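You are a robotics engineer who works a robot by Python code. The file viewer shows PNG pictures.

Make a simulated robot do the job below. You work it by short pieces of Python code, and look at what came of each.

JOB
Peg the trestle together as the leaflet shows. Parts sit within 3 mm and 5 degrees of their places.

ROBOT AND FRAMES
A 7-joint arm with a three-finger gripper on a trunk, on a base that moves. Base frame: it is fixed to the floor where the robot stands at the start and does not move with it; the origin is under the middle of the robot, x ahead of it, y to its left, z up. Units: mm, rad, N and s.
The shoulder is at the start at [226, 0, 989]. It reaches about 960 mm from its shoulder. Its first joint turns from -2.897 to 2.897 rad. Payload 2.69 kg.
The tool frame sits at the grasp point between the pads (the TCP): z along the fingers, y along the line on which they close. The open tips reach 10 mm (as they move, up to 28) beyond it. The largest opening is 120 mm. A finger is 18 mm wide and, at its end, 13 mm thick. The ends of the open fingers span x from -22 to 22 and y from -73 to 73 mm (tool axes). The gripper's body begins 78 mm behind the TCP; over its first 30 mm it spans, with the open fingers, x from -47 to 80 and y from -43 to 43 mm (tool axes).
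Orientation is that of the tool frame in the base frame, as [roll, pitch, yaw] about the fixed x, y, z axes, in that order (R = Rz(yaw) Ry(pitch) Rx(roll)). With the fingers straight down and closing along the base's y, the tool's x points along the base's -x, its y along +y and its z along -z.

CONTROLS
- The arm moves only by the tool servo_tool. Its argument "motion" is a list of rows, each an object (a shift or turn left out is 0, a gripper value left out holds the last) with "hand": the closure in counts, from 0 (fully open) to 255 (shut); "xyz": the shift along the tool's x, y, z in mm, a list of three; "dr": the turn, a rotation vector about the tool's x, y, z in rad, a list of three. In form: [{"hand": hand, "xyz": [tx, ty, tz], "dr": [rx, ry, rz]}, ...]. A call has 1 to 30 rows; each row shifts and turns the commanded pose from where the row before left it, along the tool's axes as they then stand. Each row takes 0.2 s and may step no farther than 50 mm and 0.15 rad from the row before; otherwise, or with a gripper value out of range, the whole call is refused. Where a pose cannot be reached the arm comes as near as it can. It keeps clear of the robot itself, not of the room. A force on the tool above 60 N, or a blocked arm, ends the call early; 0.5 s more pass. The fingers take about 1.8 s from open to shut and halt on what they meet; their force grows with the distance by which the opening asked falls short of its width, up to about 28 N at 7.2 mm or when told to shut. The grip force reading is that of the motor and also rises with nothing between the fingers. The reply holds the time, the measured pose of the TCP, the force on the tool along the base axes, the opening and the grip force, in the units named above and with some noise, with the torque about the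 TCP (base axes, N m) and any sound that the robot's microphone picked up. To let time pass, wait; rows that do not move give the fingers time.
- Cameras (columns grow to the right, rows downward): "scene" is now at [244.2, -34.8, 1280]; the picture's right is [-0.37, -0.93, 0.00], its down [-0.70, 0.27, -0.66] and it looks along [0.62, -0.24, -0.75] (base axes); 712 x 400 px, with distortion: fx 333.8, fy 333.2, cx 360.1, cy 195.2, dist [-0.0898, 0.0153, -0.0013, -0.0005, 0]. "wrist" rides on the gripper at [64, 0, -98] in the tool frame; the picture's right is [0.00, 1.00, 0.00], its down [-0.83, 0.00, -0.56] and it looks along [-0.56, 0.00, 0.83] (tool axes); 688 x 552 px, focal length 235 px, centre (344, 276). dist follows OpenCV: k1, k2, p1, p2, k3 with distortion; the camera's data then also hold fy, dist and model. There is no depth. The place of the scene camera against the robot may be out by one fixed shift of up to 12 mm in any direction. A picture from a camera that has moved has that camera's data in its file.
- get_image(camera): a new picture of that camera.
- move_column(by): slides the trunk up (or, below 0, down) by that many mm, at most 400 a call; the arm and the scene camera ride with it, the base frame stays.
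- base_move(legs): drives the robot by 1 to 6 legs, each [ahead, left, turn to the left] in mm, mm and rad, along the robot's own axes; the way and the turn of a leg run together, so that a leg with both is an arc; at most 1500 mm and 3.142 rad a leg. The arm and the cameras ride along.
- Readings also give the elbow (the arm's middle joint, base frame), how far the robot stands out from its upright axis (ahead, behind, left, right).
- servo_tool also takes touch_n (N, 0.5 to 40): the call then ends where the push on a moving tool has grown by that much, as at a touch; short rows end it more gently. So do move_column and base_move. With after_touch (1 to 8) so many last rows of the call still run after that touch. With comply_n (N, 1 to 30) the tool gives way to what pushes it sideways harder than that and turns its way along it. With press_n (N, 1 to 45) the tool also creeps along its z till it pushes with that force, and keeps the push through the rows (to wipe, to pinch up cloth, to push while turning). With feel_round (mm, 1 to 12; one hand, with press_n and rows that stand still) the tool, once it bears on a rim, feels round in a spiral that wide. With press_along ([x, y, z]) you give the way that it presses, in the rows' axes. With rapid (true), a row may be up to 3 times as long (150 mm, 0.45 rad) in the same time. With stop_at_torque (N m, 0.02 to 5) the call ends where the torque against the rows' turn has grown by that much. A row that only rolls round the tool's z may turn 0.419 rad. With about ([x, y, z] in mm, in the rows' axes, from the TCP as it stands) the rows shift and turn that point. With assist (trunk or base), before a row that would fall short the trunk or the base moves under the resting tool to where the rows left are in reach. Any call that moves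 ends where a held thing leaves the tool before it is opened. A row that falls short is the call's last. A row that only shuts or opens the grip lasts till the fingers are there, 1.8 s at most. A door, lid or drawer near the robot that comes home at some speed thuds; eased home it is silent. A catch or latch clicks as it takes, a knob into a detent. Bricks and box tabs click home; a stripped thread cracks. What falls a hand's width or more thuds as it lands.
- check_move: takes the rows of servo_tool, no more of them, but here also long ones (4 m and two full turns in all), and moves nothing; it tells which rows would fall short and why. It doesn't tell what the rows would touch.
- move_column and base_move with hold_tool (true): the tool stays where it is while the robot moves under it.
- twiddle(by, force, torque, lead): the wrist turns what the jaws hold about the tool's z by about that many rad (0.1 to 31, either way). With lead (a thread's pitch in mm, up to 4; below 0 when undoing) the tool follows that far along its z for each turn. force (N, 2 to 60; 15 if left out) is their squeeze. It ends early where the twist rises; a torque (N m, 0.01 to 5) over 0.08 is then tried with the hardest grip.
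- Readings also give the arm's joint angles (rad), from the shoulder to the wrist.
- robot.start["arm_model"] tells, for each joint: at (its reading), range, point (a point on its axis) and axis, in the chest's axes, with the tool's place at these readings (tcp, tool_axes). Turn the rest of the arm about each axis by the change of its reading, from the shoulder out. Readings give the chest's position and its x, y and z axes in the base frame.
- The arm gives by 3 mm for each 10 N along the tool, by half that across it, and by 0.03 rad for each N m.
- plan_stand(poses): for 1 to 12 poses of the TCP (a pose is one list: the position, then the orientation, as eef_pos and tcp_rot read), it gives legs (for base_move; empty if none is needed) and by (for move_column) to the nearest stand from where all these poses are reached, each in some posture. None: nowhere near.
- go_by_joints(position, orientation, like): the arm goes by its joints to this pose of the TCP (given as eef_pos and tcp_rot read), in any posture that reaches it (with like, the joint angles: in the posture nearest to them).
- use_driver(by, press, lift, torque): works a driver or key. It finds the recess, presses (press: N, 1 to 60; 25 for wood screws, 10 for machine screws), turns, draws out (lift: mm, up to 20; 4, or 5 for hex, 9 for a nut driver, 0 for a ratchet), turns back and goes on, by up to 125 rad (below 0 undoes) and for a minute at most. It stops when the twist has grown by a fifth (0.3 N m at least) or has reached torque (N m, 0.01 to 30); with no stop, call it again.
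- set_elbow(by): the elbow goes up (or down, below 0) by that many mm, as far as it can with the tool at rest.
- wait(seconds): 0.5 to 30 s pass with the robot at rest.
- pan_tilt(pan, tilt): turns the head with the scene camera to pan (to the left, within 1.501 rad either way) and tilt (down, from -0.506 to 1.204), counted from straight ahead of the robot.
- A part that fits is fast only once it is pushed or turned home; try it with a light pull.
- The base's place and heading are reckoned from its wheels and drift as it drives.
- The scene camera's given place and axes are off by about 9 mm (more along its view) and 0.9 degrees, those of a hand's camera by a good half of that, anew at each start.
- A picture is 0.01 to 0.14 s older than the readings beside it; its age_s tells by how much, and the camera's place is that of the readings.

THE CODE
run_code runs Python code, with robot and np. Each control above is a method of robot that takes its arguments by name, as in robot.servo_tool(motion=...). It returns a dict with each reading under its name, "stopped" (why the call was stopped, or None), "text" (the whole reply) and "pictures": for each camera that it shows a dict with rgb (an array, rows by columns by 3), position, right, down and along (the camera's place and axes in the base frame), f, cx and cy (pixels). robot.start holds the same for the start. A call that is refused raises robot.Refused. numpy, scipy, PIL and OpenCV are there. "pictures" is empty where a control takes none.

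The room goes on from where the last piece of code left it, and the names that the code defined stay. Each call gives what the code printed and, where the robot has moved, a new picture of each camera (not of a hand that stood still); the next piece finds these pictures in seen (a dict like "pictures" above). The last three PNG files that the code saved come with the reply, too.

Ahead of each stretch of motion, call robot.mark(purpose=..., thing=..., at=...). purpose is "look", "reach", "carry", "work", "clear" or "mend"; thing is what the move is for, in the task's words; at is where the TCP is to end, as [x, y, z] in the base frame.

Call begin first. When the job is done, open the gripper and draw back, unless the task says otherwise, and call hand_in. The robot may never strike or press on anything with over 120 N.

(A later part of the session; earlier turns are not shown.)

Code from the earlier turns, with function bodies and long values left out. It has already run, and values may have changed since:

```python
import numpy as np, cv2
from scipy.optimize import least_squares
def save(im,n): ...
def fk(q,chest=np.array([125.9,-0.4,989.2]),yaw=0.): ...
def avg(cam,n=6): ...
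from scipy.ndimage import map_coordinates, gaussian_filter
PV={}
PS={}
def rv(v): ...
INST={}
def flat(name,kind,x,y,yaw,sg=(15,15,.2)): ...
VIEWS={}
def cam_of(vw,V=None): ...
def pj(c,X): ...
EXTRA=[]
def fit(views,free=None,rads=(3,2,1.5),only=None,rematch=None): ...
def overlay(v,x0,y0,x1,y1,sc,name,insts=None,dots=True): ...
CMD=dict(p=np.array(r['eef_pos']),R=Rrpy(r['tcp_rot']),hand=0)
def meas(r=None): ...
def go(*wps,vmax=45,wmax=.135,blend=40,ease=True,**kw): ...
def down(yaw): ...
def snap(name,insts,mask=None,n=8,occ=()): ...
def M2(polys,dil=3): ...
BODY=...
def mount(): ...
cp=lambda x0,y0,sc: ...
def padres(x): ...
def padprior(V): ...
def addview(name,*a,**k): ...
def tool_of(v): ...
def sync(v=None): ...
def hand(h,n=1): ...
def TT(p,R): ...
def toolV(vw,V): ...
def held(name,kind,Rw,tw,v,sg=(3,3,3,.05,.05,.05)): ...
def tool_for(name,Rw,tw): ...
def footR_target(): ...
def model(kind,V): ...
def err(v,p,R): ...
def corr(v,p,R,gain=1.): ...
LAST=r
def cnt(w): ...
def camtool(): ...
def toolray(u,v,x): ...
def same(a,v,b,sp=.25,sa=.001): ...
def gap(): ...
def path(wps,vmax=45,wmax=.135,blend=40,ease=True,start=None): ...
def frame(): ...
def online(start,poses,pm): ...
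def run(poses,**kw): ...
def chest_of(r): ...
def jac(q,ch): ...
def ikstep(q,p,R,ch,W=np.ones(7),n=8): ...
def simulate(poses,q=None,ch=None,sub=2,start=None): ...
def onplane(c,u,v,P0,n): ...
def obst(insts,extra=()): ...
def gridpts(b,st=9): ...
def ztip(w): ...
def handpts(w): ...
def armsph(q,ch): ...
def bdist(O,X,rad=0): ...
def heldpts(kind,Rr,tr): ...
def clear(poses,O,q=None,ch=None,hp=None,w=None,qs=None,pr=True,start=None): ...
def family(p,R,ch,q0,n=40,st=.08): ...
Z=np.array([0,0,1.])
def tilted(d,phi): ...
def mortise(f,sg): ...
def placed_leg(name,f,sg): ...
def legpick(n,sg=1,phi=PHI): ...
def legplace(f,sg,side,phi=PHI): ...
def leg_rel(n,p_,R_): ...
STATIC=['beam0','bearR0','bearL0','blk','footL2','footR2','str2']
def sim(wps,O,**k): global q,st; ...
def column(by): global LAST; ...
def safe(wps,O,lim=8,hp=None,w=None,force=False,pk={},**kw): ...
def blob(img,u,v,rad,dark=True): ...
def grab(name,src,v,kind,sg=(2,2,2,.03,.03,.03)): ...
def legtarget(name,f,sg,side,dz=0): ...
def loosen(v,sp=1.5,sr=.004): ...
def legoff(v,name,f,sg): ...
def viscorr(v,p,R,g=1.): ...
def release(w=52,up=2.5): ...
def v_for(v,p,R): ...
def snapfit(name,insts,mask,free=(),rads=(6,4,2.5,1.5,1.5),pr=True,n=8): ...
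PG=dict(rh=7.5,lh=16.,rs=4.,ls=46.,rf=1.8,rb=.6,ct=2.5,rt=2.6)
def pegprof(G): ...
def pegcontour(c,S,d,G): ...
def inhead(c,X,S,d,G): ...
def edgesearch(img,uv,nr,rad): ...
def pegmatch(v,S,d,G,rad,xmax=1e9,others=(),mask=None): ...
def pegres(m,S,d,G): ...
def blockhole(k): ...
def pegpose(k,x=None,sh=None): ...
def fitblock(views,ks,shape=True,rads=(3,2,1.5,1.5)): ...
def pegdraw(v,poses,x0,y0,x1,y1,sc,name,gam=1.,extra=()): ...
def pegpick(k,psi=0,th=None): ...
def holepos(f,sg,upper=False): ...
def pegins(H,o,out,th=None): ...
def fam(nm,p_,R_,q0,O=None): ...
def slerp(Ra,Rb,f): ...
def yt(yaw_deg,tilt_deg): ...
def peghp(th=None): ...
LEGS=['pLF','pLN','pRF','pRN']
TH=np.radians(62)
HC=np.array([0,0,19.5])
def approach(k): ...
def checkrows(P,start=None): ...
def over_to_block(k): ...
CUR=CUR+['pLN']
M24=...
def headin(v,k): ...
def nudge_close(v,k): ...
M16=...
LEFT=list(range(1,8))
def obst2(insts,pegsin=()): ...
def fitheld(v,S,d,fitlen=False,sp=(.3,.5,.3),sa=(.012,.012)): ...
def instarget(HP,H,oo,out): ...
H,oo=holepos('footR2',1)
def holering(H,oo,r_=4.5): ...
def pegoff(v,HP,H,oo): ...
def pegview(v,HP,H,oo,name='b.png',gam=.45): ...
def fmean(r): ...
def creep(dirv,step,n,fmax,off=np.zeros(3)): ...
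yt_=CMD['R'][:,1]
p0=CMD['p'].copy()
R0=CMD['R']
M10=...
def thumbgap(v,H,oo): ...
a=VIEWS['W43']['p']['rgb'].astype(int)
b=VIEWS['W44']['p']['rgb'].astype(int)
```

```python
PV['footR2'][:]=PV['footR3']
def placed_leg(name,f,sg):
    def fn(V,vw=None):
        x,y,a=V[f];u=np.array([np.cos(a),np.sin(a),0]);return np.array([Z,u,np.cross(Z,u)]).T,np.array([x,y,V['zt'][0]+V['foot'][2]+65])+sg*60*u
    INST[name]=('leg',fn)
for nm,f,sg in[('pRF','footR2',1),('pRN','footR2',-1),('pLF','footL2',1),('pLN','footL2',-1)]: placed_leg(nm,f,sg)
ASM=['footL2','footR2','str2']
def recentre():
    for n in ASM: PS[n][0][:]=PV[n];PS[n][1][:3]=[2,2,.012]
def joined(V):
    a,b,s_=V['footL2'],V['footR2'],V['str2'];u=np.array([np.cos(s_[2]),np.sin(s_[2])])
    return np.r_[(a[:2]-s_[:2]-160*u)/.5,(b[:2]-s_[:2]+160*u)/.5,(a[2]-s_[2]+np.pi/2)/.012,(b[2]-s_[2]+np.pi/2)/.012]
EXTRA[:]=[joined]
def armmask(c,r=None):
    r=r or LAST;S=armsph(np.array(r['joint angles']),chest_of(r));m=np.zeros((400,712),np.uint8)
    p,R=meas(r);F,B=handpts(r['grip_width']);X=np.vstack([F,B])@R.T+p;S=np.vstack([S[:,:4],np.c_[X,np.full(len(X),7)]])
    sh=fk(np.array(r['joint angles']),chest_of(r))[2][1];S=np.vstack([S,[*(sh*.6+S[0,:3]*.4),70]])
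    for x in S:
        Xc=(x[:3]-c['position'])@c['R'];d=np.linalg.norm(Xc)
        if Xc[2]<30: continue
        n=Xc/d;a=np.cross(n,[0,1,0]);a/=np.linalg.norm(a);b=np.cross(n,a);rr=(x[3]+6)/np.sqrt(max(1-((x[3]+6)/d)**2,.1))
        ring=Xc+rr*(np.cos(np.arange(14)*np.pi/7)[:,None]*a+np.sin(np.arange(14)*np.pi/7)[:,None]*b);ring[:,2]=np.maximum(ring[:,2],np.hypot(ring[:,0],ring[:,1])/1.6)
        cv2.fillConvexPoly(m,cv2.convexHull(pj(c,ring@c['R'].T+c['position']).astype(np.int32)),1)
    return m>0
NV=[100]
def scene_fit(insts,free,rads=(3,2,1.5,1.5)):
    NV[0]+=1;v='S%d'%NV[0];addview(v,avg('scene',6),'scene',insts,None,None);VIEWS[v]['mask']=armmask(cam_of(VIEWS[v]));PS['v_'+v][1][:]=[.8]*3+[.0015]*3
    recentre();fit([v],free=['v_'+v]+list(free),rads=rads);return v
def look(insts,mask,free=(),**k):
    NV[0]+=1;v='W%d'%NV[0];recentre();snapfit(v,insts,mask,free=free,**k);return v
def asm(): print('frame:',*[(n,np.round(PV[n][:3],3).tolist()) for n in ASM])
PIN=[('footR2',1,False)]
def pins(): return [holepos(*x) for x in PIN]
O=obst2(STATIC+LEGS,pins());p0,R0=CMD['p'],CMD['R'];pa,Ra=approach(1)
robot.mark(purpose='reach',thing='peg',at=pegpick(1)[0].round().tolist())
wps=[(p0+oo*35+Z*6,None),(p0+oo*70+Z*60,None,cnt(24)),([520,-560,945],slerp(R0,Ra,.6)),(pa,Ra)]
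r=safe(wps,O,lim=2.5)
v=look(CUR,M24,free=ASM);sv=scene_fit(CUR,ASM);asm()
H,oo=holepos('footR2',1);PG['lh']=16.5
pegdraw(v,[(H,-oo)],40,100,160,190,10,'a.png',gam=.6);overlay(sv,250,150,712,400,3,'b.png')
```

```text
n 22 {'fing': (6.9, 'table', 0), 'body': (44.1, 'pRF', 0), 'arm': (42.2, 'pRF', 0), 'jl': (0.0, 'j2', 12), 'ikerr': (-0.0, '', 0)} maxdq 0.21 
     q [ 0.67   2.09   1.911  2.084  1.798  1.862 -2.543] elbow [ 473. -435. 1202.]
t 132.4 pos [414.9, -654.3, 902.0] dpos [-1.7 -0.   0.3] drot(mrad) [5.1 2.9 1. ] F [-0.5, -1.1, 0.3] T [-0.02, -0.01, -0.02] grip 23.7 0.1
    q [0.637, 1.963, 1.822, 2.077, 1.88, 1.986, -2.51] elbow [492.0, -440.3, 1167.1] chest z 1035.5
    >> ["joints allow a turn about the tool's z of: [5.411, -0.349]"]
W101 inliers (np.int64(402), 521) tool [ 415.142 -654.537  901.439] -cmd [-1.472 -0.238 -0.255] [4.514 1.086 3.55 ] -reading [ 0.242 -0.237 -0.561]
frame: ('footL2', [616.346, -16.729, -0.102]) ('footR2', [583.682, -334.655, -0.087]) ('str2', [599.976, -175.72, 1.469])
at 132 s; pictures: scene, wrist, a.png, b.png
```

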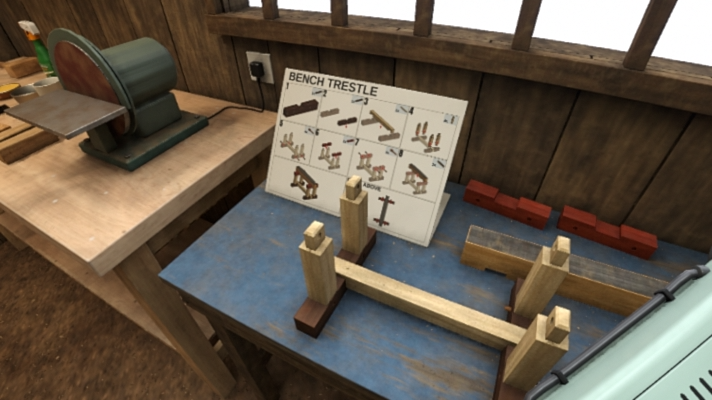

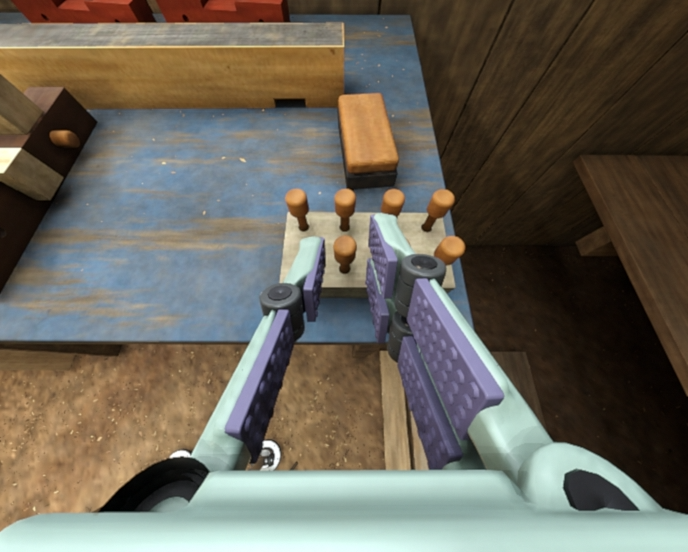

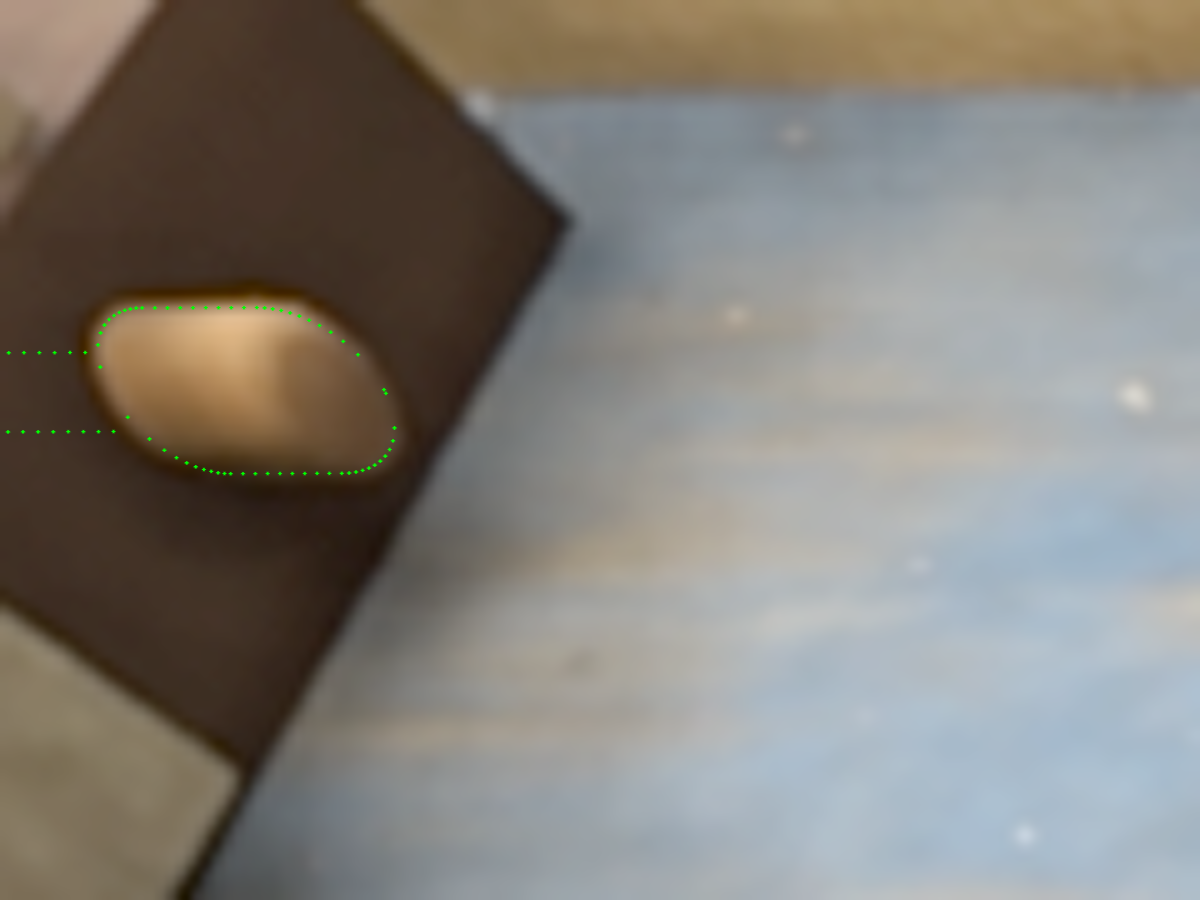

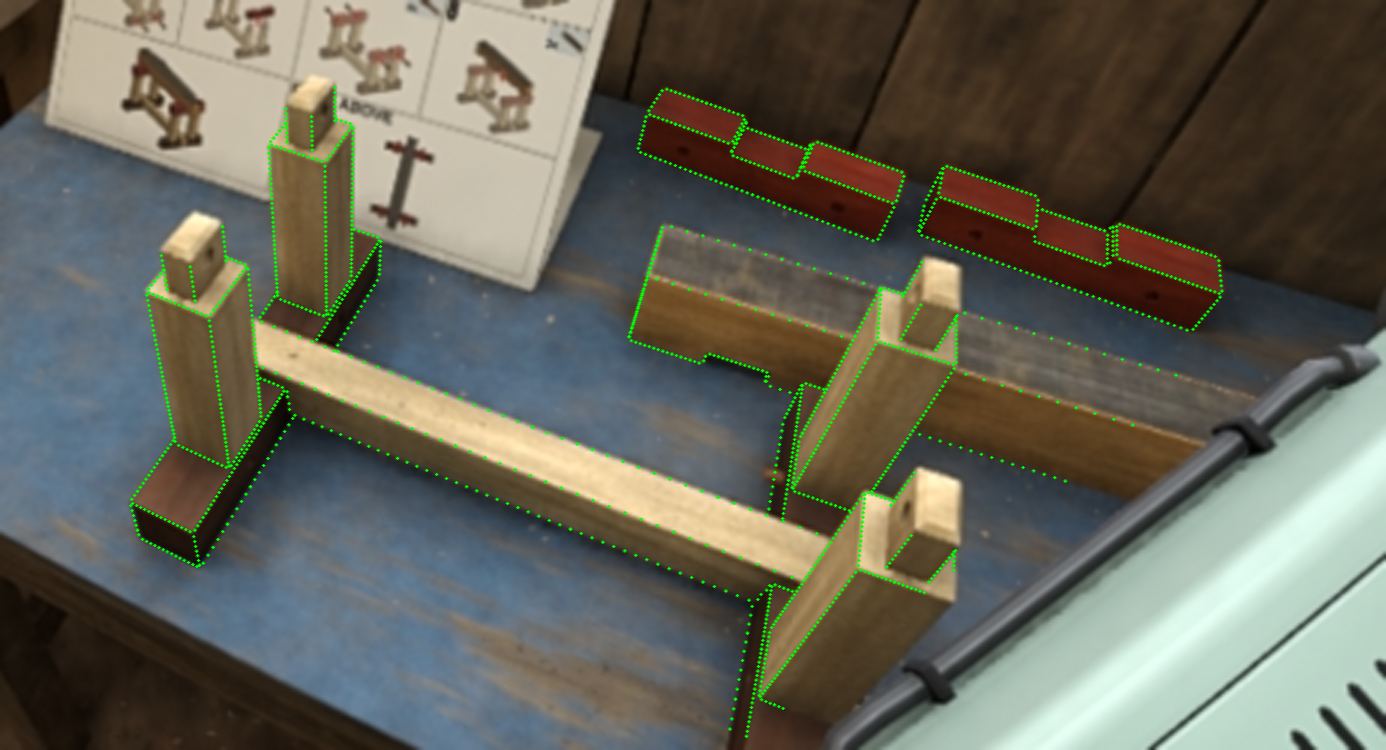

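```python
PG['lh']=17.
_holepos=holepos
def holepos(f,sg,upper=False):
    H,o_=_holepos(f,sg,upper);return H+Z*.55,o_
def peg_pick(k,v):
    p_,R_=pegpick(k);pc,Rc=viscorr(v,p_,R_,.8)
    go((pc,Rc),vmax=14,ease=1.5)
    v=look(CUR,M24);headin(v,k)
    t,R=tool_of(v);S,d=pegpose(k);e_=R.T@(S-8.5*d-t)-HC
    if abs(e_[0])>.7 or abs(e_[1])>1 or abs(e_[2])>1.2: nudge_close(v,k)
    else: hand(255)
    v=look(CUR,M16);S_,d_=headin(v,k);LEFT.remove(k)
    S_=S_*[1,0,1]+[0,.25,0];d_=d_*[1,0,1]+[0,-.008,0];assert 14<LAST['grip_width']<17.5
    return S_,d_/np.linalg.norm(d_)
def hover_check(HP0,hole,insts=None):
    v=look(insts or CUR,M16,free=ASM);HP=fitheld(v,*HP0,sa=(.012,.012));H,oo=holepos(*hole);e_=pegoff(v,HP,H,oo);pegview(v,HP,H,oo);return v,HP,e_
HP0=peg_pick(1,v)
hole=('footR2',-1,False);H,oo=holepos(*hole);pi_,Ri=instarget(HP0,H,oo,PG['ls']+6);O=obst2(STATIC+LEGS,pins())
p_,R_=CMD['p'],CMD['R']
robot.mark(purpose='carry',thing='peg',at=pi_.round().tolist())
wps=[(p_+Z*45,None),(p_+[5,30,78],slerp(R_,Ri,.15)),([490,-530,935],slerp(R_,Ri,.62)),(pi_+Z*35+oo*10,Ri),(pi_+Z*1.2,Ri)]
r=safe(wps,O,lim=2.5,hp=peghp(),w=16,pk=dict(blend=18,ease=1.2))
v,HP,e_=hover_check(HP0,hole)
```

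```text
arm error [-1.472 -0.238 -0.255] [4.514 1.086 3.55 ]
t 133.6 pos [435.2, -656.6, 869.7] dpos [-1.9 -0.6  0.1] drot(mrad) [ 1.2  3.2 -0.2] F [0.1, 0.2, -0.1] T [0.02, 0.0, 0.03] grip 23.7 0.0
    q [0.672, 1.927, 1.957, 2.072, 2.0, 1.993, -2.56] elbow [491.9, -454.0, 1150.7] chest z 1035.5
    >> ["joints allow a turn about the tool's z of: [5.585, -0.349]"]
W103 inliers (np.int64(450), 621) tool [ 435.802 -656.014  869.595] -cmd [-1.318  0.03   0.025] [2.367 4.085 1.949] -reading [ 0.602  0.586 -0.105]
head in tool [-0.066  0.176 19.751] axis [-0.886 -0.017  0.463]
t 134.4 pos [435.1, -656.5, 869.7] dpos [-2.  -0.5  0.1] drot(mrad) [ 3.3  1.  -1.8] F [0.0, -0.1, 0.7] T [-0.02, -0.01, -0.03] grip 16.1 27.3
    q [0.675, 1.927, 1.96, 2.072, 2.002, 1.995, -2.56] elbow [488.3, -452.5, 1147.3] chest z 1035.5
    >> ['mean force: [0.05, 0.32, -0.04]', "joints allow a turn about the tool's z of: [5.585, -0.349]"]
W104 inliers (np.int64(477), 632) tool [ 435.741 -655.839  869.676] -cmd [-1.379  0.206  0.107] [ 3.911 -0.515  1.452] -reading [ 0.641  0.661 -0.024]
head in tool [-0.188  0.354 19.858] axis [-0.888 -0.015  0.459]
  n 23 {'fing': (4.5, 'table', 22), 'body': (64.1, 'pRN', 22), 'arm': (22.7, 'pRN', 22), 'held': (-10.7, 'blk', 0), 'jl': (0.0, 'j6', 1), 'ikerr': (-0.0, '', 0)} maxdq 0.16 
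     q [-0.192  1.73   1.622  2.134  1.328  1.9   -0.295] elbow [ 601. -177. 1091.]
Traceback (most recent call last):
  File "code72", line 23, in <module>
    r=safe(wps,O,lim=2.5,hp=peghp(),w=16,pk=dict(blend=18,ease=1.2))
  File "code39", line 11, in safe
    if (bad or res['ikerr'][0]<-2e-3) and not force: raise RuntimeError('not clear: %s'%bad)
                                                     ^^^^^^^^^^^^^^^^^^^^^^^^^^^^^^^^^^^^^^^
RuntimeError: not clear: ['held']
at 134 s; pictures: scene, wrist
```

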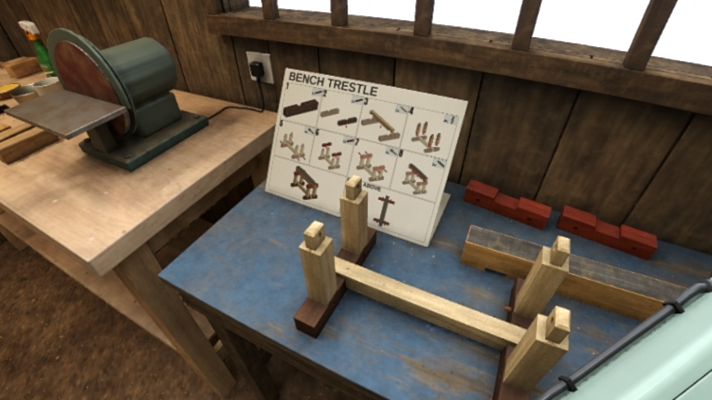

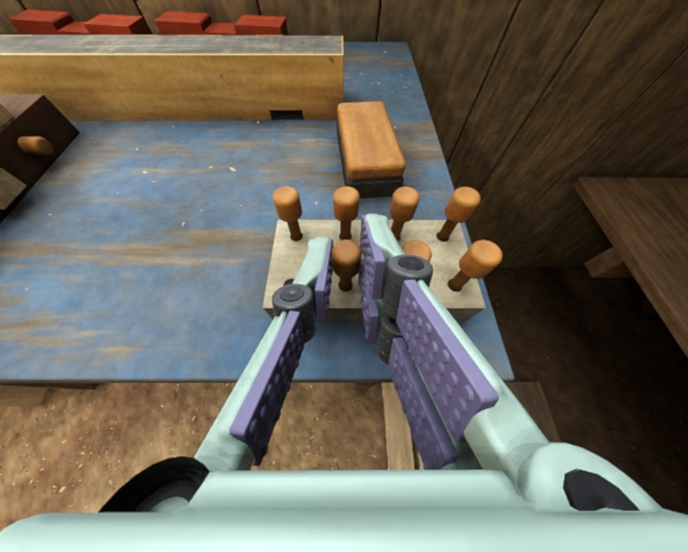

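```python
def safe2(wps,O,lim=2.5,armlim=20,hp=None,w=None,pk={},skip=3,**kw):
    P=path(wps,**{'blend':50,**pk});qs=simulate(P,start=(CMD['p'],CMD['R']))
    q,res=clear(P[skip:],O,hp=hp,w=w,qs=qs[skip:])
    bad=[k for k in('fing','held') if k in res and res[k][0]<lim]+[k for k in('body','arm') if res[k][0]<armlim]
    if bad or res['ikerr'][0]<-2e-3: raise RuntimeError('not clear: %s'%bad)
    return run(P,**kw)
r=safe2(wps,O,hp=peghp(),w=16,pk=dict(blend=18,ease=1.2),skip=2)
v,HP,e_=hover_check(HP0,hole)
clear(path([(instarget(HP,H,oo,17)[0],Ri)],vmax=20),O,w=16)
```

```text
n 21 {'fing': (4.5, 'table', 20), 'body': (64.1, 'pRN', 20), 'arm': (22.7, 'pRN', 20), 'held': (2.7, 'footR2', 20), 'jl': (0.05, 'j6', 0), 'ikerr': (-0.0, '', 0)} maxdq 0.16 
     q [-0.192  1.73   1.622  2.134  1.328  1.9   -0.295] elbow [ 601. -177. 1091.]
t 139.3 pos [515.3, -419.4, 838.4] dpos [-1.4 -2.6 -1.1] drot(mrad) [ 3.3 -2.6  2.7] F [0.0, 0.2, -0.3] T [0.0, -0.04, -0.01] grip 16.1 27.2
    q [-0.176, 1.857, 1.698, 2.133, 1.265, 1.778, -0.267] elbow [592.4, -185.3, 1134.4] chest z 1034.0
    >> ["joints allow a turn about the tool's z of: [3.316, -2.793]"]
W105 inliers (np.int64(321), 420) tool [ 515.48  -419.114  838.008] -cmd [-1.197 -2.346 -1.491] [0.228 2.524 3.421] -reading [ 0.18   0.286 -0.392]
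held peg: shoulder [-7.84   0.173 23.317] axis [-0.897 -0.     0.442] tip [-47.625   0.163  42.926] change [-0.543 -0.077 -0.21  -0.019  0.008  0.   ]
tip - hole: side 2.01 up 0.97 out 8.98 | lean side 13 up 19 mrad | shoulder out 53.32
  n 5 {'fing': (2.1, 'footR2', 4), 'body': (30.8, 'pRN', 4), 'arm': (33.8, 'pRN', 4), 'jl': (0.23, 'j6', 0), 'ikerr': (-0.0, '', 0)} maxdq 0.04 
     q [-0.28   1.868  1.685  2.207  1.283  1.77  -0.233] elbow [ 586. -149. 1136.]
at 139 s; pictures: scene, wrist, b.png
```

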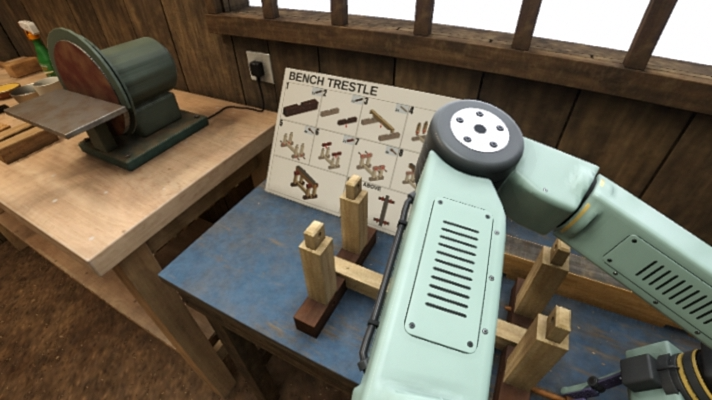

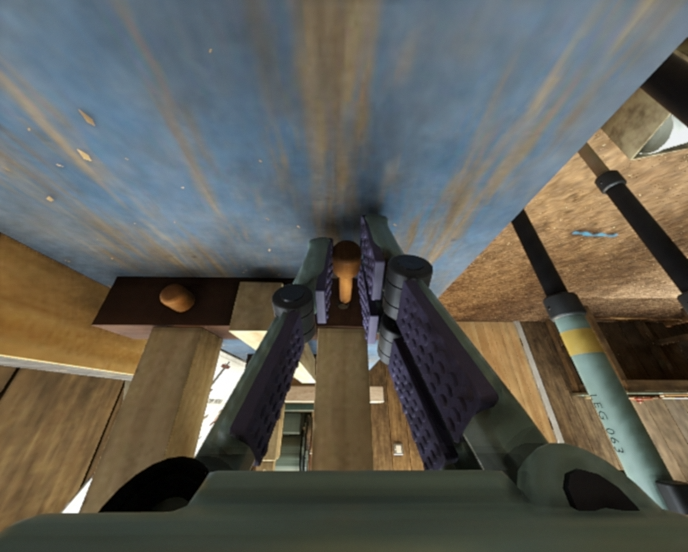

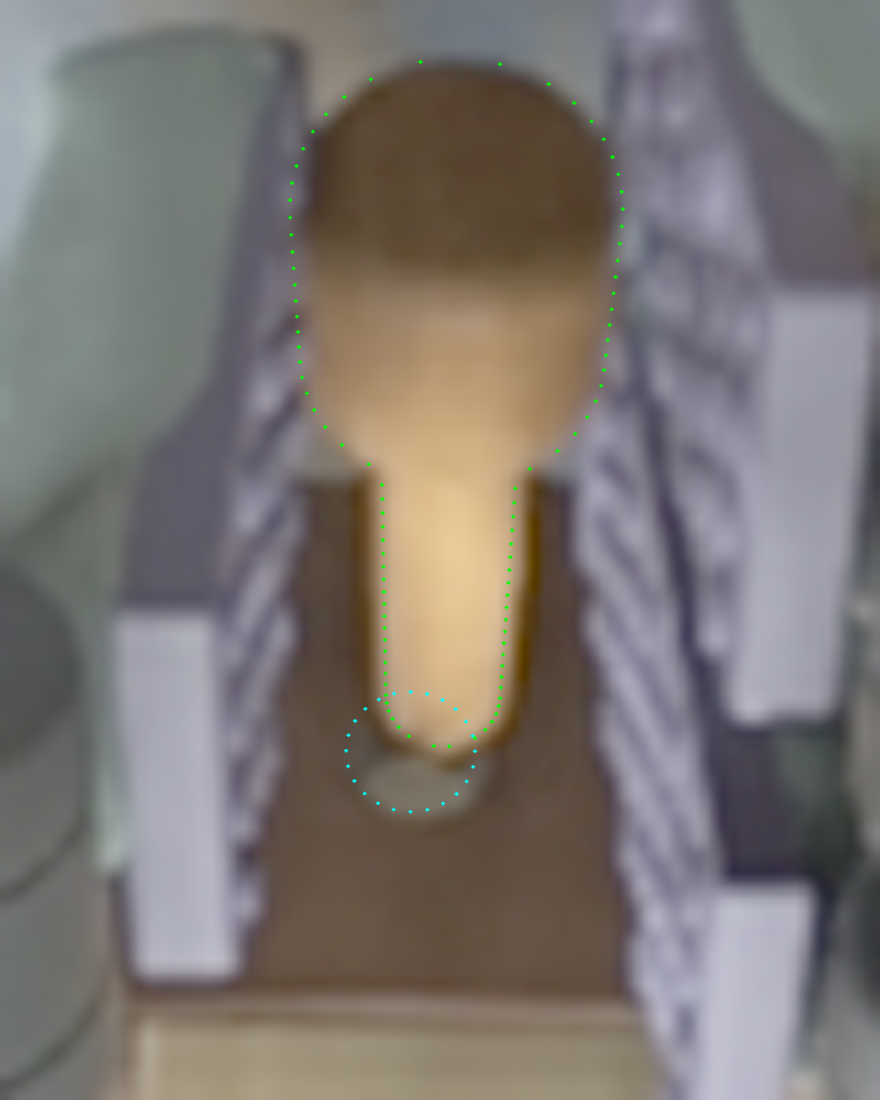

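```python
def holefit(v,HP,H,oo,rh=4.65,pr=True):
    vw=VIEWS[v];c=cam_of(vw);u=np.cross(oo,Z);t,R=tool_of(v);x=np.zeros(2)
    img=gaussian_filter(255*(vw['p']['rgb']/255.)**.5,(.6,.6,0));an=np.linspace(0,2*np.pi,48,endpoint=False);rad=np.cos(an)[:,None]*u+np.sin(an)[:,None]*Z
    if HP is not None:
        X,_,ok,pt=pegcontour(c,t+R@HP[0],R@HP[1],PG);hull=cv2.convexHull(pj(c,X[ok&(pt>0)]).astype(np.float32))
    for rr in(2.5,1.5,1.5):
        X=H+x[0]*u+x[1]*Z+rh*rad;uv=pj(c,X);nr=pj(c,X+.05*rad)-uv;nr/=np.linalg.norm(nr,axis=1)[:,None]
        k=np.array([HP is None or cv2.pointPolygonTest(hull,(float(a),float(b)),True)<-2.6 for a,b in uv])
        if k.sum()<6: print('hole rim hidden');return H
        off,b=edgesearch(img,uv[k],nr[k],rr);tg=uv[k]+nr[k]*off[:,None];w=np.clip(b/5,0,1)
        f=lambda x:np.r_[((pj(c,H+x[0]*u+x[1]*Z+rh*rad[k])-tg)*nr[k]).sum(1)*w*.6,x/1.*.35]
        x=least_squares(f,x,loss='soft_l1',f_scale=.3).x
    if pr: print('hole rim vs model: side %.2f up %.2f (%d pts, contrast %.1f)'%(x[0],x[1],k.sum(),np.median(b)))
    return H+x[0]*u+x[1]*Z
H,oo=holepos(*hole);Hm=holefit(v,HP,H,oo);e_=pegoff(v,HP,Hm,oo);pegview(v,HP,Hm,oo)
H38,o38=np.array(_holepos('footR3',1)[0]),None
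```

```text
hole rim vs model: side 0.79 up 0.29 (26 pts, contrast 12.1)
tip - hole: side 1.21 up 0.69 out 8.98 | lean side 13 up 19 mrad | shoulder out 53.32
at 139 s; pictures: b.png
```

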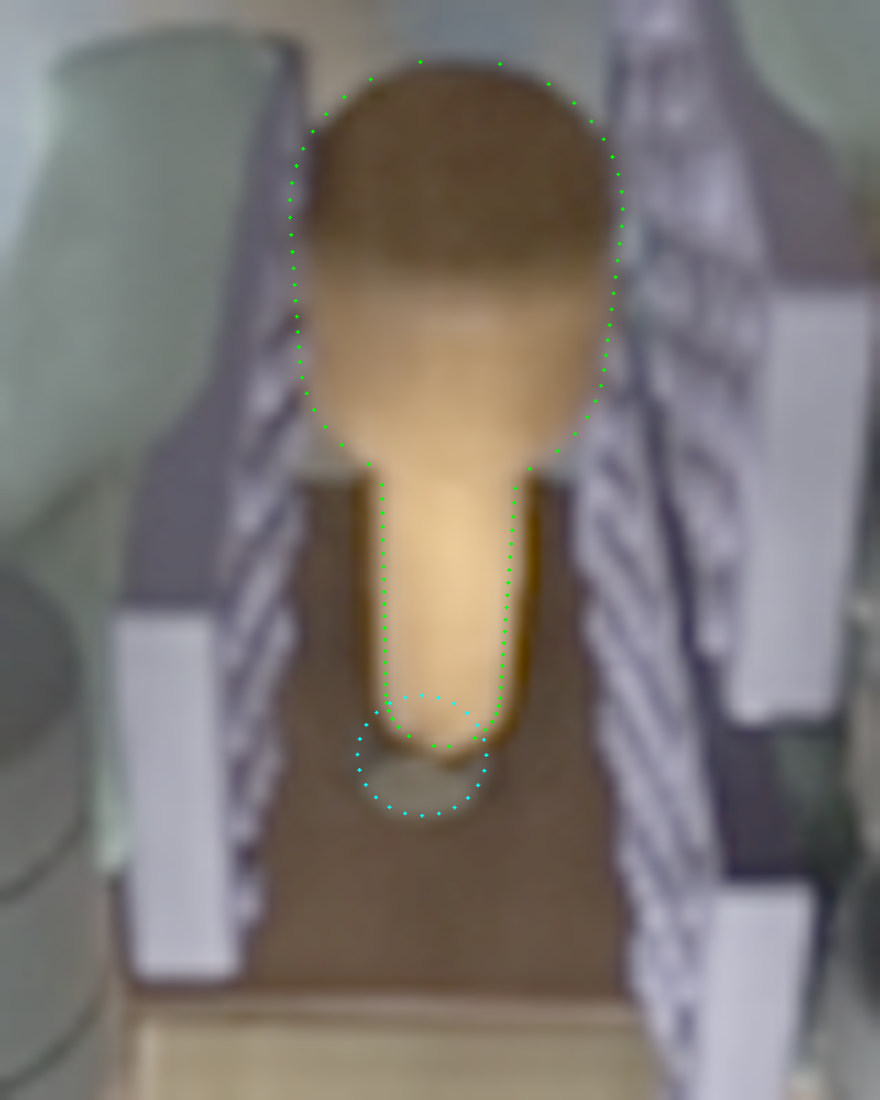

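```python
def peg_insert(v,HP,Hm,oo,g=.6,end=18.3):
    t,R=tool_of(v);tipt=HP[0]+HP[1]*PG['ls'];tip=t+R@tipt;d=R@HP[1];out=(tip-Hm)@oo;lat=(tip-Hm)-out*oo
    dR=rv(g*np.cross(d,-oo));Rn=dR@CMD['R'];p0=CMD['p']+(R@tipt-dR@R@tipt)-lat
    trav=out+PG['ls']-end;a=max(out-3,2)
    ss=[a*.55,a,a+2.5,a+5,a+8];ss+=list(np.linspace(a+8,trav,int(np.ceil((trav-a-8)/4.8))+1)[1:])
    r=run([(p0-oo*s_,Rn) for s_ in ss],touch_n=6);return r
def after_insert(HP,hole,insts=None):
    v=look(insts or CUR,M16,free=ASM);H,oo=holepos(*hole);e_=pegoff(v,HP,H,oo);return v,e_@oo+PG['ls']
robot.mark(purpose='work',thing='peg',at=instarget(HP,H,oo,18)[0].round().tolist())
r=peg_insert(v,HP,Hm,oo)
v,sout=after_insert(HP,hole);pegview(v,HP,Hm,oo)
```

```text
t 141.7 pos [518.7, -382.0, 839.4] dpos [-1.8 -0.2 -0.1] drot(mrad) [0.8 2.2 2.6] F [0.0, -0.2, -0.3] T [-0.04, 0.01, 0.03] grip 16.1 27.5
    q [-0.295, 1.869, 1.677, 2.217, 1.283, 1.765, -0.225] elbow [587.5, -147.2, 1137.8] chest z 1034.0
    >> ["joints allow a turn about the tool's z of: [3.142, -2.793]"]
W106 inliers (np.int64(323), 421) tool [ 519.469 -383.121  839.449] -cmd [-1.062 -1.364 -0.055] [-2.133  5.627  3.835] -reading [ 0.769 -1.121  0.049]
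tip - hole: side 0.35 up 1.56 out -26.00 | lean side 12 up 5 mrad | shoulder out 18.35
at 142 s; pictures: scene, wrist, b.png
```

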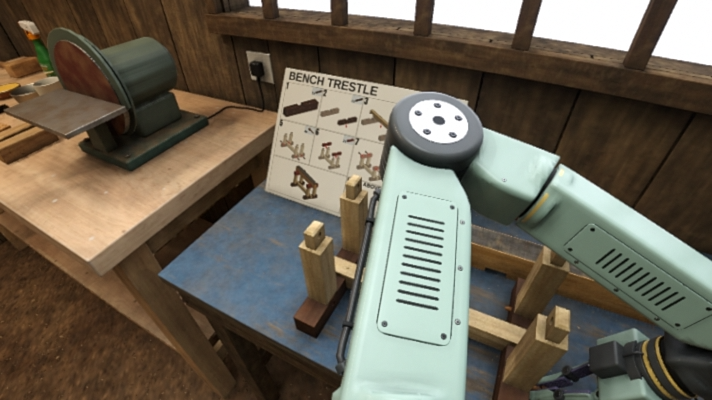

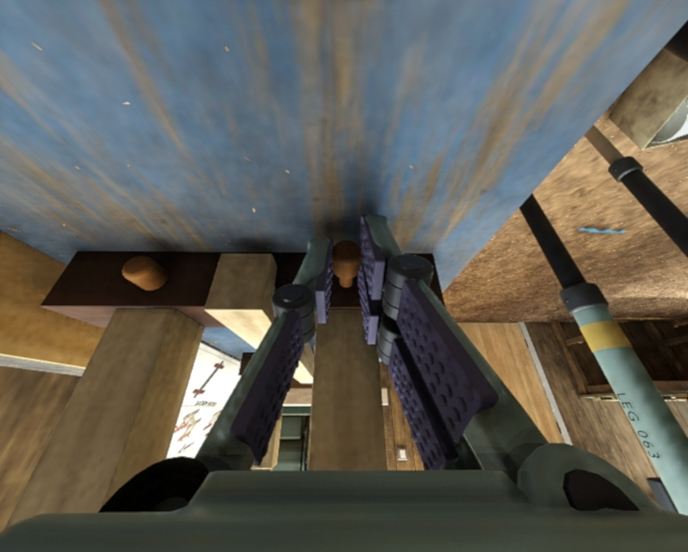

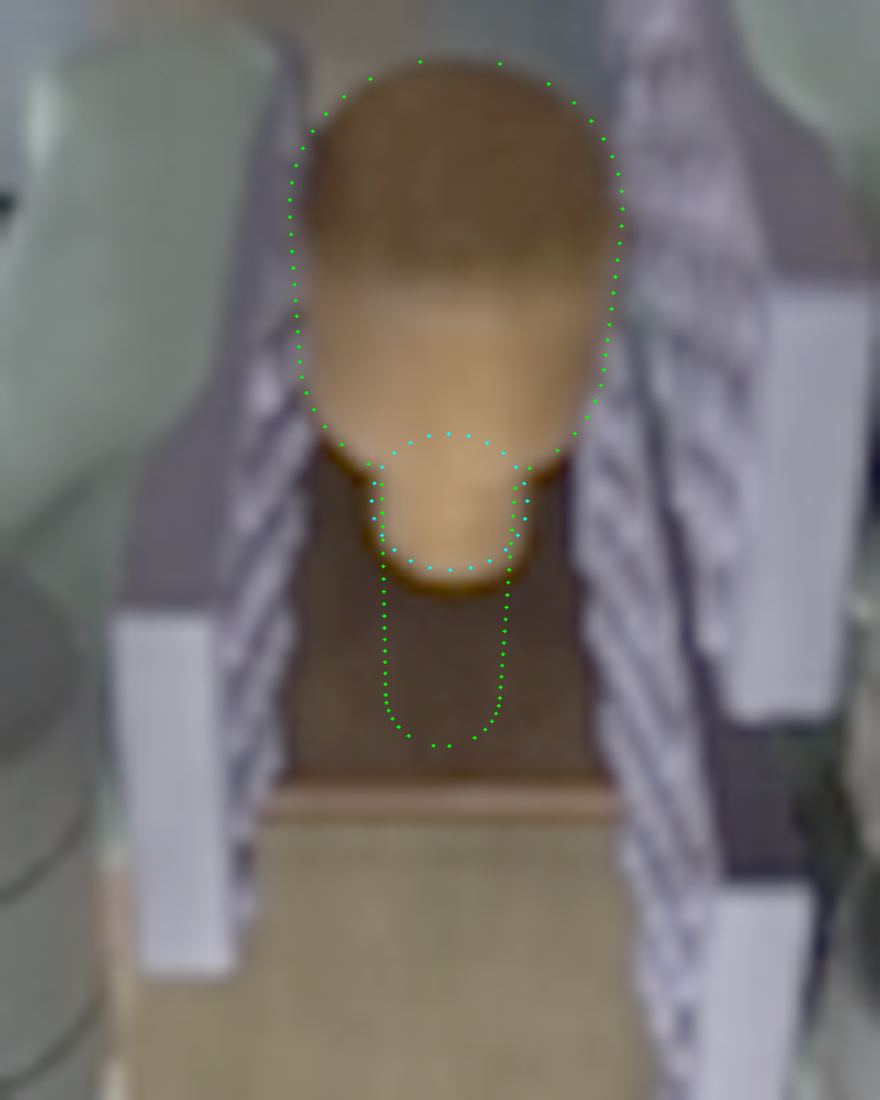

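```python
def thumbout(v,H,oo): t,R=tool_of(v);return (t+R@[-9,0,28]-H)@oo
def peg_push(v,hole,insts=None,over=2.0,up=.6):
    H,oo=holepos(*hole);y=CMD['R'][:,1];p0=CMD['p'].copy();R0=CMD['R'];g=thumbout(v,H,oo);fin=16-over-g;b=p0+y*11.5+Z*up
    rows=[(p0,R0,cnt(23)),(p0+oo*12,R0,cnt(23)),(p0+oo*24+y*1,R0,cnt(23)),(b+oo*26,R0,cnt(10)),(b+oo*23,R0,cnt(10))]
    rows+=[(b+oo*(fin+s_),R0) for s_ in(17,11,6.5,3.5,1.5,0,0,0)]
    r=run(rows);F=fmean(r)@oo;print('push force',round(F,1))
    v=look(insts or CUR,M10,free=ASM);g=thumbgap(v,*holepos(*hole))
    for i in range(2):
        if F>1.3 or g<16.3: break
        r=run([(CMD['p']-oo*1.3,R0)]*3);F=fmean(r)@oo;print('push force',round(F,1));v=look(insts or CUR,M10,free=ASM);g=thumbgap(v,*holepos(*hole))
    PIN.append(hole);return v,g,F
v,g,F=peg_push(v,hole);asm()
```

```text
t 144.6 pos [507.1, -380.0, 842.1] dpos [-2.1 -0.5  2. ] drot(mrad) [-4.1  3.5  0. ] F [-0.9, -4.0, -0.6] T [-0.09, 0.03, -0.03] grip 8.8 0.1
    q [-0.295, 1.874, 1.667, 2.25, 1.269, 1.756, -0.255] elbow [582.2, -145.3, 1141.2] chest z 1034.0
    >> ['mean force: [-1.29, -4.57, 0.02]', "joints allow a turn about the tool's z of: [3.316, -2.793]"]
push force 4.7
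W107 inliers (np.int64(337), 411) tool [ 507.546 -382.132  840.293] -cmd [-1.644 -2.586  0.188] [-2.805  4.393  2.721] -reading [ 0.446 -2.132 -1.807]
thumb corner: side -0.5 up -1.5 out 16.6
frame: ('footL2', [616.704, -14.483, -0.101]) ('footR2', [583.826, -332.883, -0.112]) ('str2', [600.226, -173.689, 1.468])
at 145 s; pictures: scene, wrist
```

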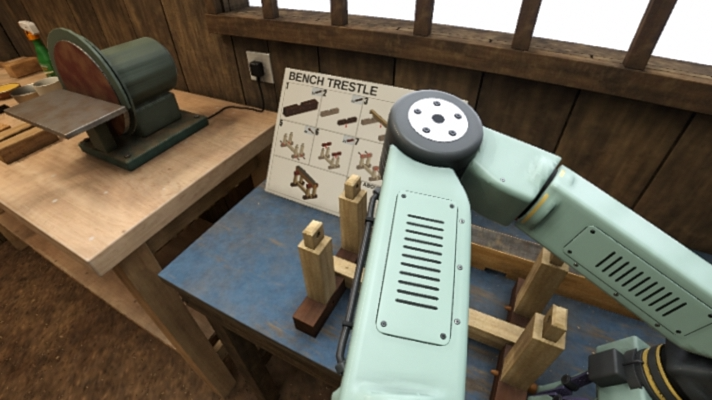

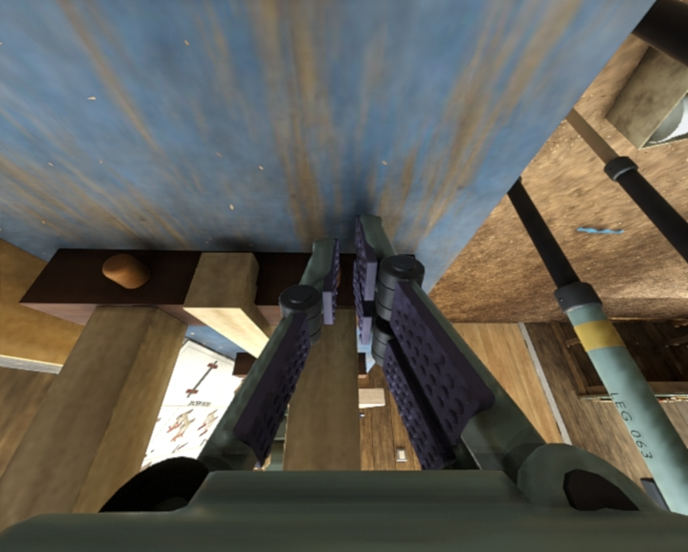

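```python
def right_to_block(hole,k):
    H,oo=holepos(*hole);O=obst2(OBS,pins());p0,R0=CMD['p'],CMD['R'];pa,Ra=approach(k)
    robot.mark(purpose='reach',thing='peg',at=pegpick(k)[0].round().tolist())
    mid=(p0+pa)/2;mid[2]=max(945,p0[2]-10)
    wps=[(p0+oo*35+Z*6,None),(p0+oo*70+Z*(60 if not hole[2] else 5),None,cnt(24)),(mid,slerp(R0,Ra,.6)),(pa,Ra)]
    safe2(wps,O,skip=1)
    v=look(CUR,M24,free=ASM);return v
OBS=STATIC+LEGS
v=right_to_block(hole,2);sv=scene_fit(CUR,ASM);asm()
pegdraw(v,[(H_,-o_) for H_,o_ in pins()],0,100,120,270,7,'a.png',gam=.6)
HP0=peg_pick(2,v)
```

```text
n 21 {'fing': (14.4, 'peg3', 20), 'body': (64.5, 'pRN', 0), 'arm': (51.2, 'pRN', 0), 'jl': (0.0, 'j2', 10), 'ikerr': (-0.0, '', 0)} maxdq 0.18 
     q [ 0.745  2.066  1.945  1.955  1.813  1.85  -2.484] elbow [ 460. -454. 1194.]
t 149.5 pos [410.8, -690.7, 901.6] dpos [-2.1 -0.5 -0.1] drot(mrad) [ 4.2 -1.1 -2.8] F [0.0, 0.1, 0.4] T [-0.03, 0.0, -0.03] grip 23.8 0.1
    q [0.709, 1.962, 1.855, 1.957, 1.894, 1.958, -2.452] elbow [477.2, -455.8, 1162.5] chest z 1033.6
    >> ["joints allow a turn about the tool's z of: [5.411, -0.524]"]
W108 inliers (np.int64(351), 426) tool [ 411.254 -689.568  900.663] -cmd [-1.658  0.651 -1.036] [ 5.754 -0.949  0.67 ] -reading [ 0.454  1.132 -0.937]
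frame: ('footL2', [616.912, -14.637, -0.104]) ('footR2', [583.486, -332.512, -0.114]) ('str2', [600.18, -173.576, 1.466])
arm error [-1.658  0.651 -1.036] [ 5.754 -0.949  0.67 ]
t 150.8 pos [430.0, -692.8, 870.7] dpos [-3.6 -0.1  0.5] drot(mrad) [7.4 5.1 3.5] F [-0.5, 0.3, 0.5] T [0.02, 0.01, -0.01] grip 23.8 0.1
    q [0.744, 1.923, 1.974, 1.943, 1.997, 1.963, -2.498] elbow [473.9, -464.4, 1147.4] chest z 1033.6
    >> ["joints allow a turn about the tool's z of: [5.585, -0.524]"]
W110 inliers (np.int64(424), 550) tool [ 430.771 -692.032  870.815] -cmd [-2.795  0.646  0.616] [7.683 5.023 3.654] -reading [0.771 0.768 0.115]
head in tool [-0.454  0.062 21.483] axis [-0.882 -0.002  0.472]
t 151.9 pos [432.3, -693.0, 869.9] dpos [-2.6 -0.1  0.5] drot(mrad) [-0.5  3.8  3.2] F [0.7, -0.2, 0.2] T [-0.01, -0.02, 0.01] grip 15.8 27.2
    q [0.742, 1.922, 1.979, 1.944, 2.005, 1.962, -2.505] elbow [474.0, -467.2, 1142.3] chest z 1033.6
    >> ['mean force: [-0.31, -0.27, 0.32]', "joints allow a turn about the tool's z of: [5.585, -0.524]"]
W111 inliers (np.int64(424), 542) tool [ 432.166 -692.106  869.437] -cmd [-2.767  0.759 -0.006] [-0.017  2.539  3.346] -reading [-0.134  0.894 -0.463]
head in tool [ 0.033  0.046 19.601] axis [-0.883 -0.009  0.469]
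at 152 s; pictures: scene, wrist, a.png
```

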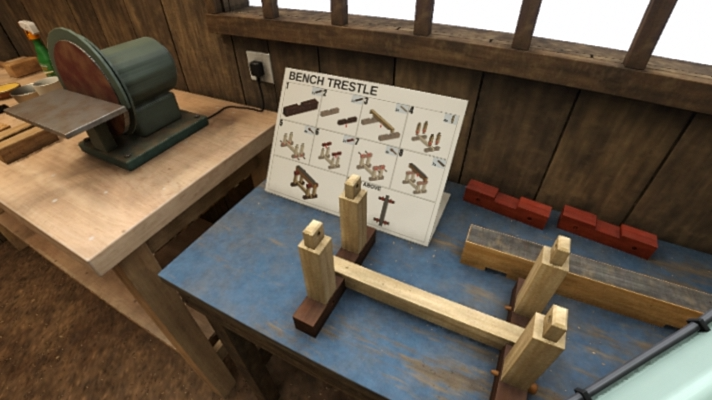

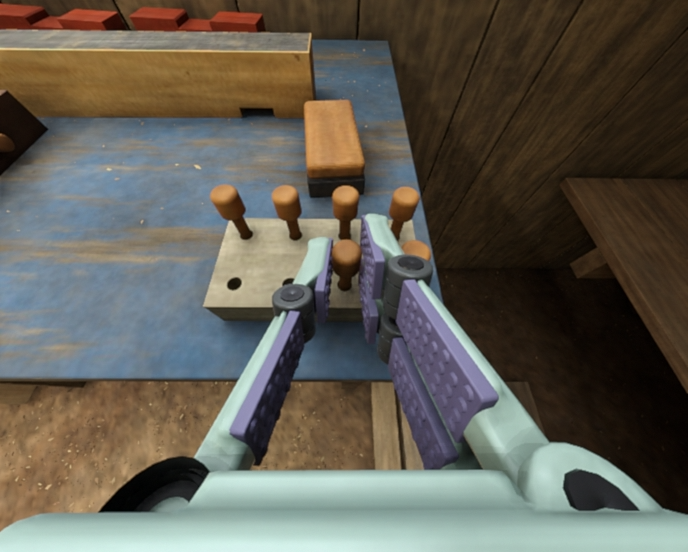

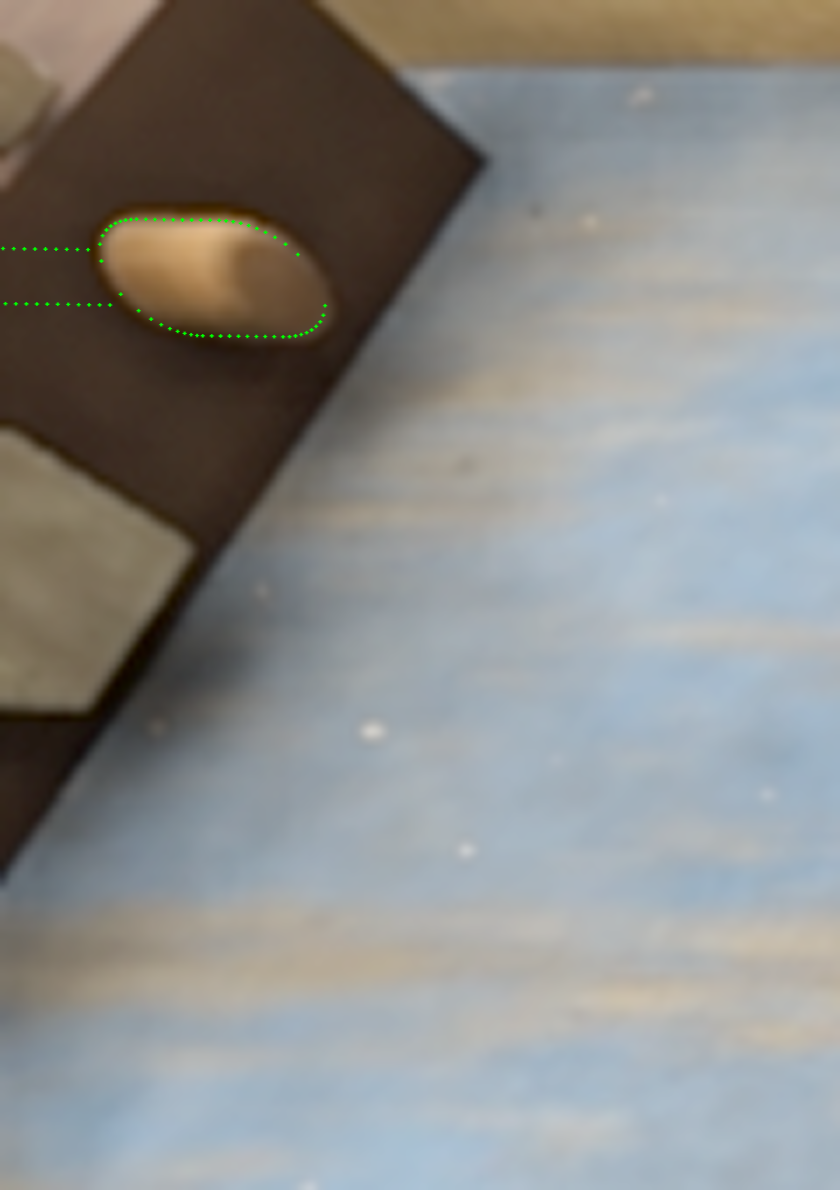

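```python
def block_to_left(HP0,hole,ztop=1068,dry=False):
    H,oo=holepos(*hole);pi_,Ri=instarget(HP0,H,oo,PG['ls']+6);O=obst2(OBS,pins());p_,R_=CMD['p'],CMD['R']
    wps=[(p_+Z*45,None),(p_+[8,25,85],slerp(R_,yt(185,30),.25)),([490,-470,ztop-15],yt(192,22)),([545,-250,ztop+8],yt(225,0)),([pi_[0]-15,-10,ztop],yt(256,-18))]
    wps+=[(np.r_[pi_[:2],0]+oo*22+Z*max(pi_[2]+40,ztop-70),Ri),(pi_+oo*6+Z*25,Ri),(pi_+Z*.8,Ri)]
    pk=dict(blend=60,ease=1.2,vmax=49,wmax=.147)
    P0=path(wps[:2]+wps[2:],**pk)
    if dry: print(len(P0),[(q[0]-p_).round(1) for q in P0[:3]]);clear(P0[2:],O,hp=peghp(),w=16,qs=simulate(P0)[2:]);return
    robot.mark(purpose='carry',thing='peg',at=pi_.round().tolist())
    return safe2(wps,O,hp=peghp(),w=16,pk=pk,skip=2)
hole=('footL2',1,False)
block_to_left(HP0,hole,dry=True)
```

```text
28 [array([ 0. ,  0. , 13.8]), array([ 0.5,  1.5, 38.2]), array([ 6.4, 20.5, 75.8])]
  n 26 {'fing': (3.8, 'table', 25), 'body': (64.4, 'table', 25), 'arm': (68.8, 'pLN', 8), 'held': (2.4, 'footL2', 25), 'jl': (0.0, 'j6', 6), 'ikerr': (-0.0, '', 0)} maxdq 0.18 
     q [-1.388  1.396  1.326  1.41   1.287  1.811 -1.566] elbow [343. 134. 979.]
at 152 s; pictures: none, as the robot has not moved
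```

```python
def peghp(th=None):
    th=TH if th is None else th;d=np.array([-np.sin(th),0,np.cos(th)]);e1=np.array([np.cos(th),0,np.sin(th)]);e2=np.array([0,1.,0])
    return np.array([HC+d*s_+r_*(np.cos(a)*e1+np.sin(a)*e2) for s_,r_ in[(-8,8),(8,8),(20,4),(32,4),(44,4),(53,3)] for a in np.arange(8)*np.pi/4])
r=block_to_left(HP0,hole)
VIS=[n for n in CUR if n not in('bearL0','bearR0')]
v,HP,e_=hover_check(HP0,hole,VIS);H,oo=holepos(*hole);Hm=holefit(v,HP,H,oo);e_=pegoff(v,HP,Hm,oo);pegview(v,HP,Hm,oo)
```

```text
n 26 {'fing': (3.8, 'table', 25), 'body': (64.4, 'table', 25), 'arm': (68.8, 'pLN', 8), 'held': (5.4, 'footL2', 25), 'jl': (0.0, 'j6', 6), 'ikerr': (-0.0, '', 0)} maxdq 0.18 
     q [-1.388  1.396  1.326  1.41   1.287  1.811 -1.566] elbow [343. 134. 979.]
t 157.7 pos [681.5, 66.7, 841.9] dpos [-3.8  0.5  3. ] drot(mrad) [ 6.   1.7 -2.3] F [0.2, 0.3, -1.1] T [-0.02, -0.01, 0.02] grip 15.8 27.9
    q [-1.424, 1.632, 1.599, 1.421, 1.026, 1.602, -1.477] elbow [332.1, 140.5, 1051.6] chest z 1033.2
    >> ["joints allow a turn about the tool's z of: [4.538, -1.92]"]
W112 inliers (np.int64(315), 427) tool [682.058  68.101 840.075] -cmd [-3.208  1.874  1.204] [7.039 2.067 0.33 ] -reading [ 0.558  1.401 -1.825]
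held peg: shoulder [-7.479  0.202 23.04 ] axis [-0.892 -0.005  0.453] tip [-47.024  -0.039  43.126] change [-0.446 -0.048 -0.31  -0.018  0.003  0.   ]
tip - hole: side -3.52 up 2.86 out 6.63 | lean side -3 up 11 mrad | shoulder out 50.98
hole rim vs model: side -0.34 up 0.48 (24 pts, contrast 9.4)
tip - hole: side -3.18 up 2.38 out 6.63 | lean side -3 up 11 mrad | shoulder out 50.98
at 158 s; pictures: scene, wrist, b.png
```

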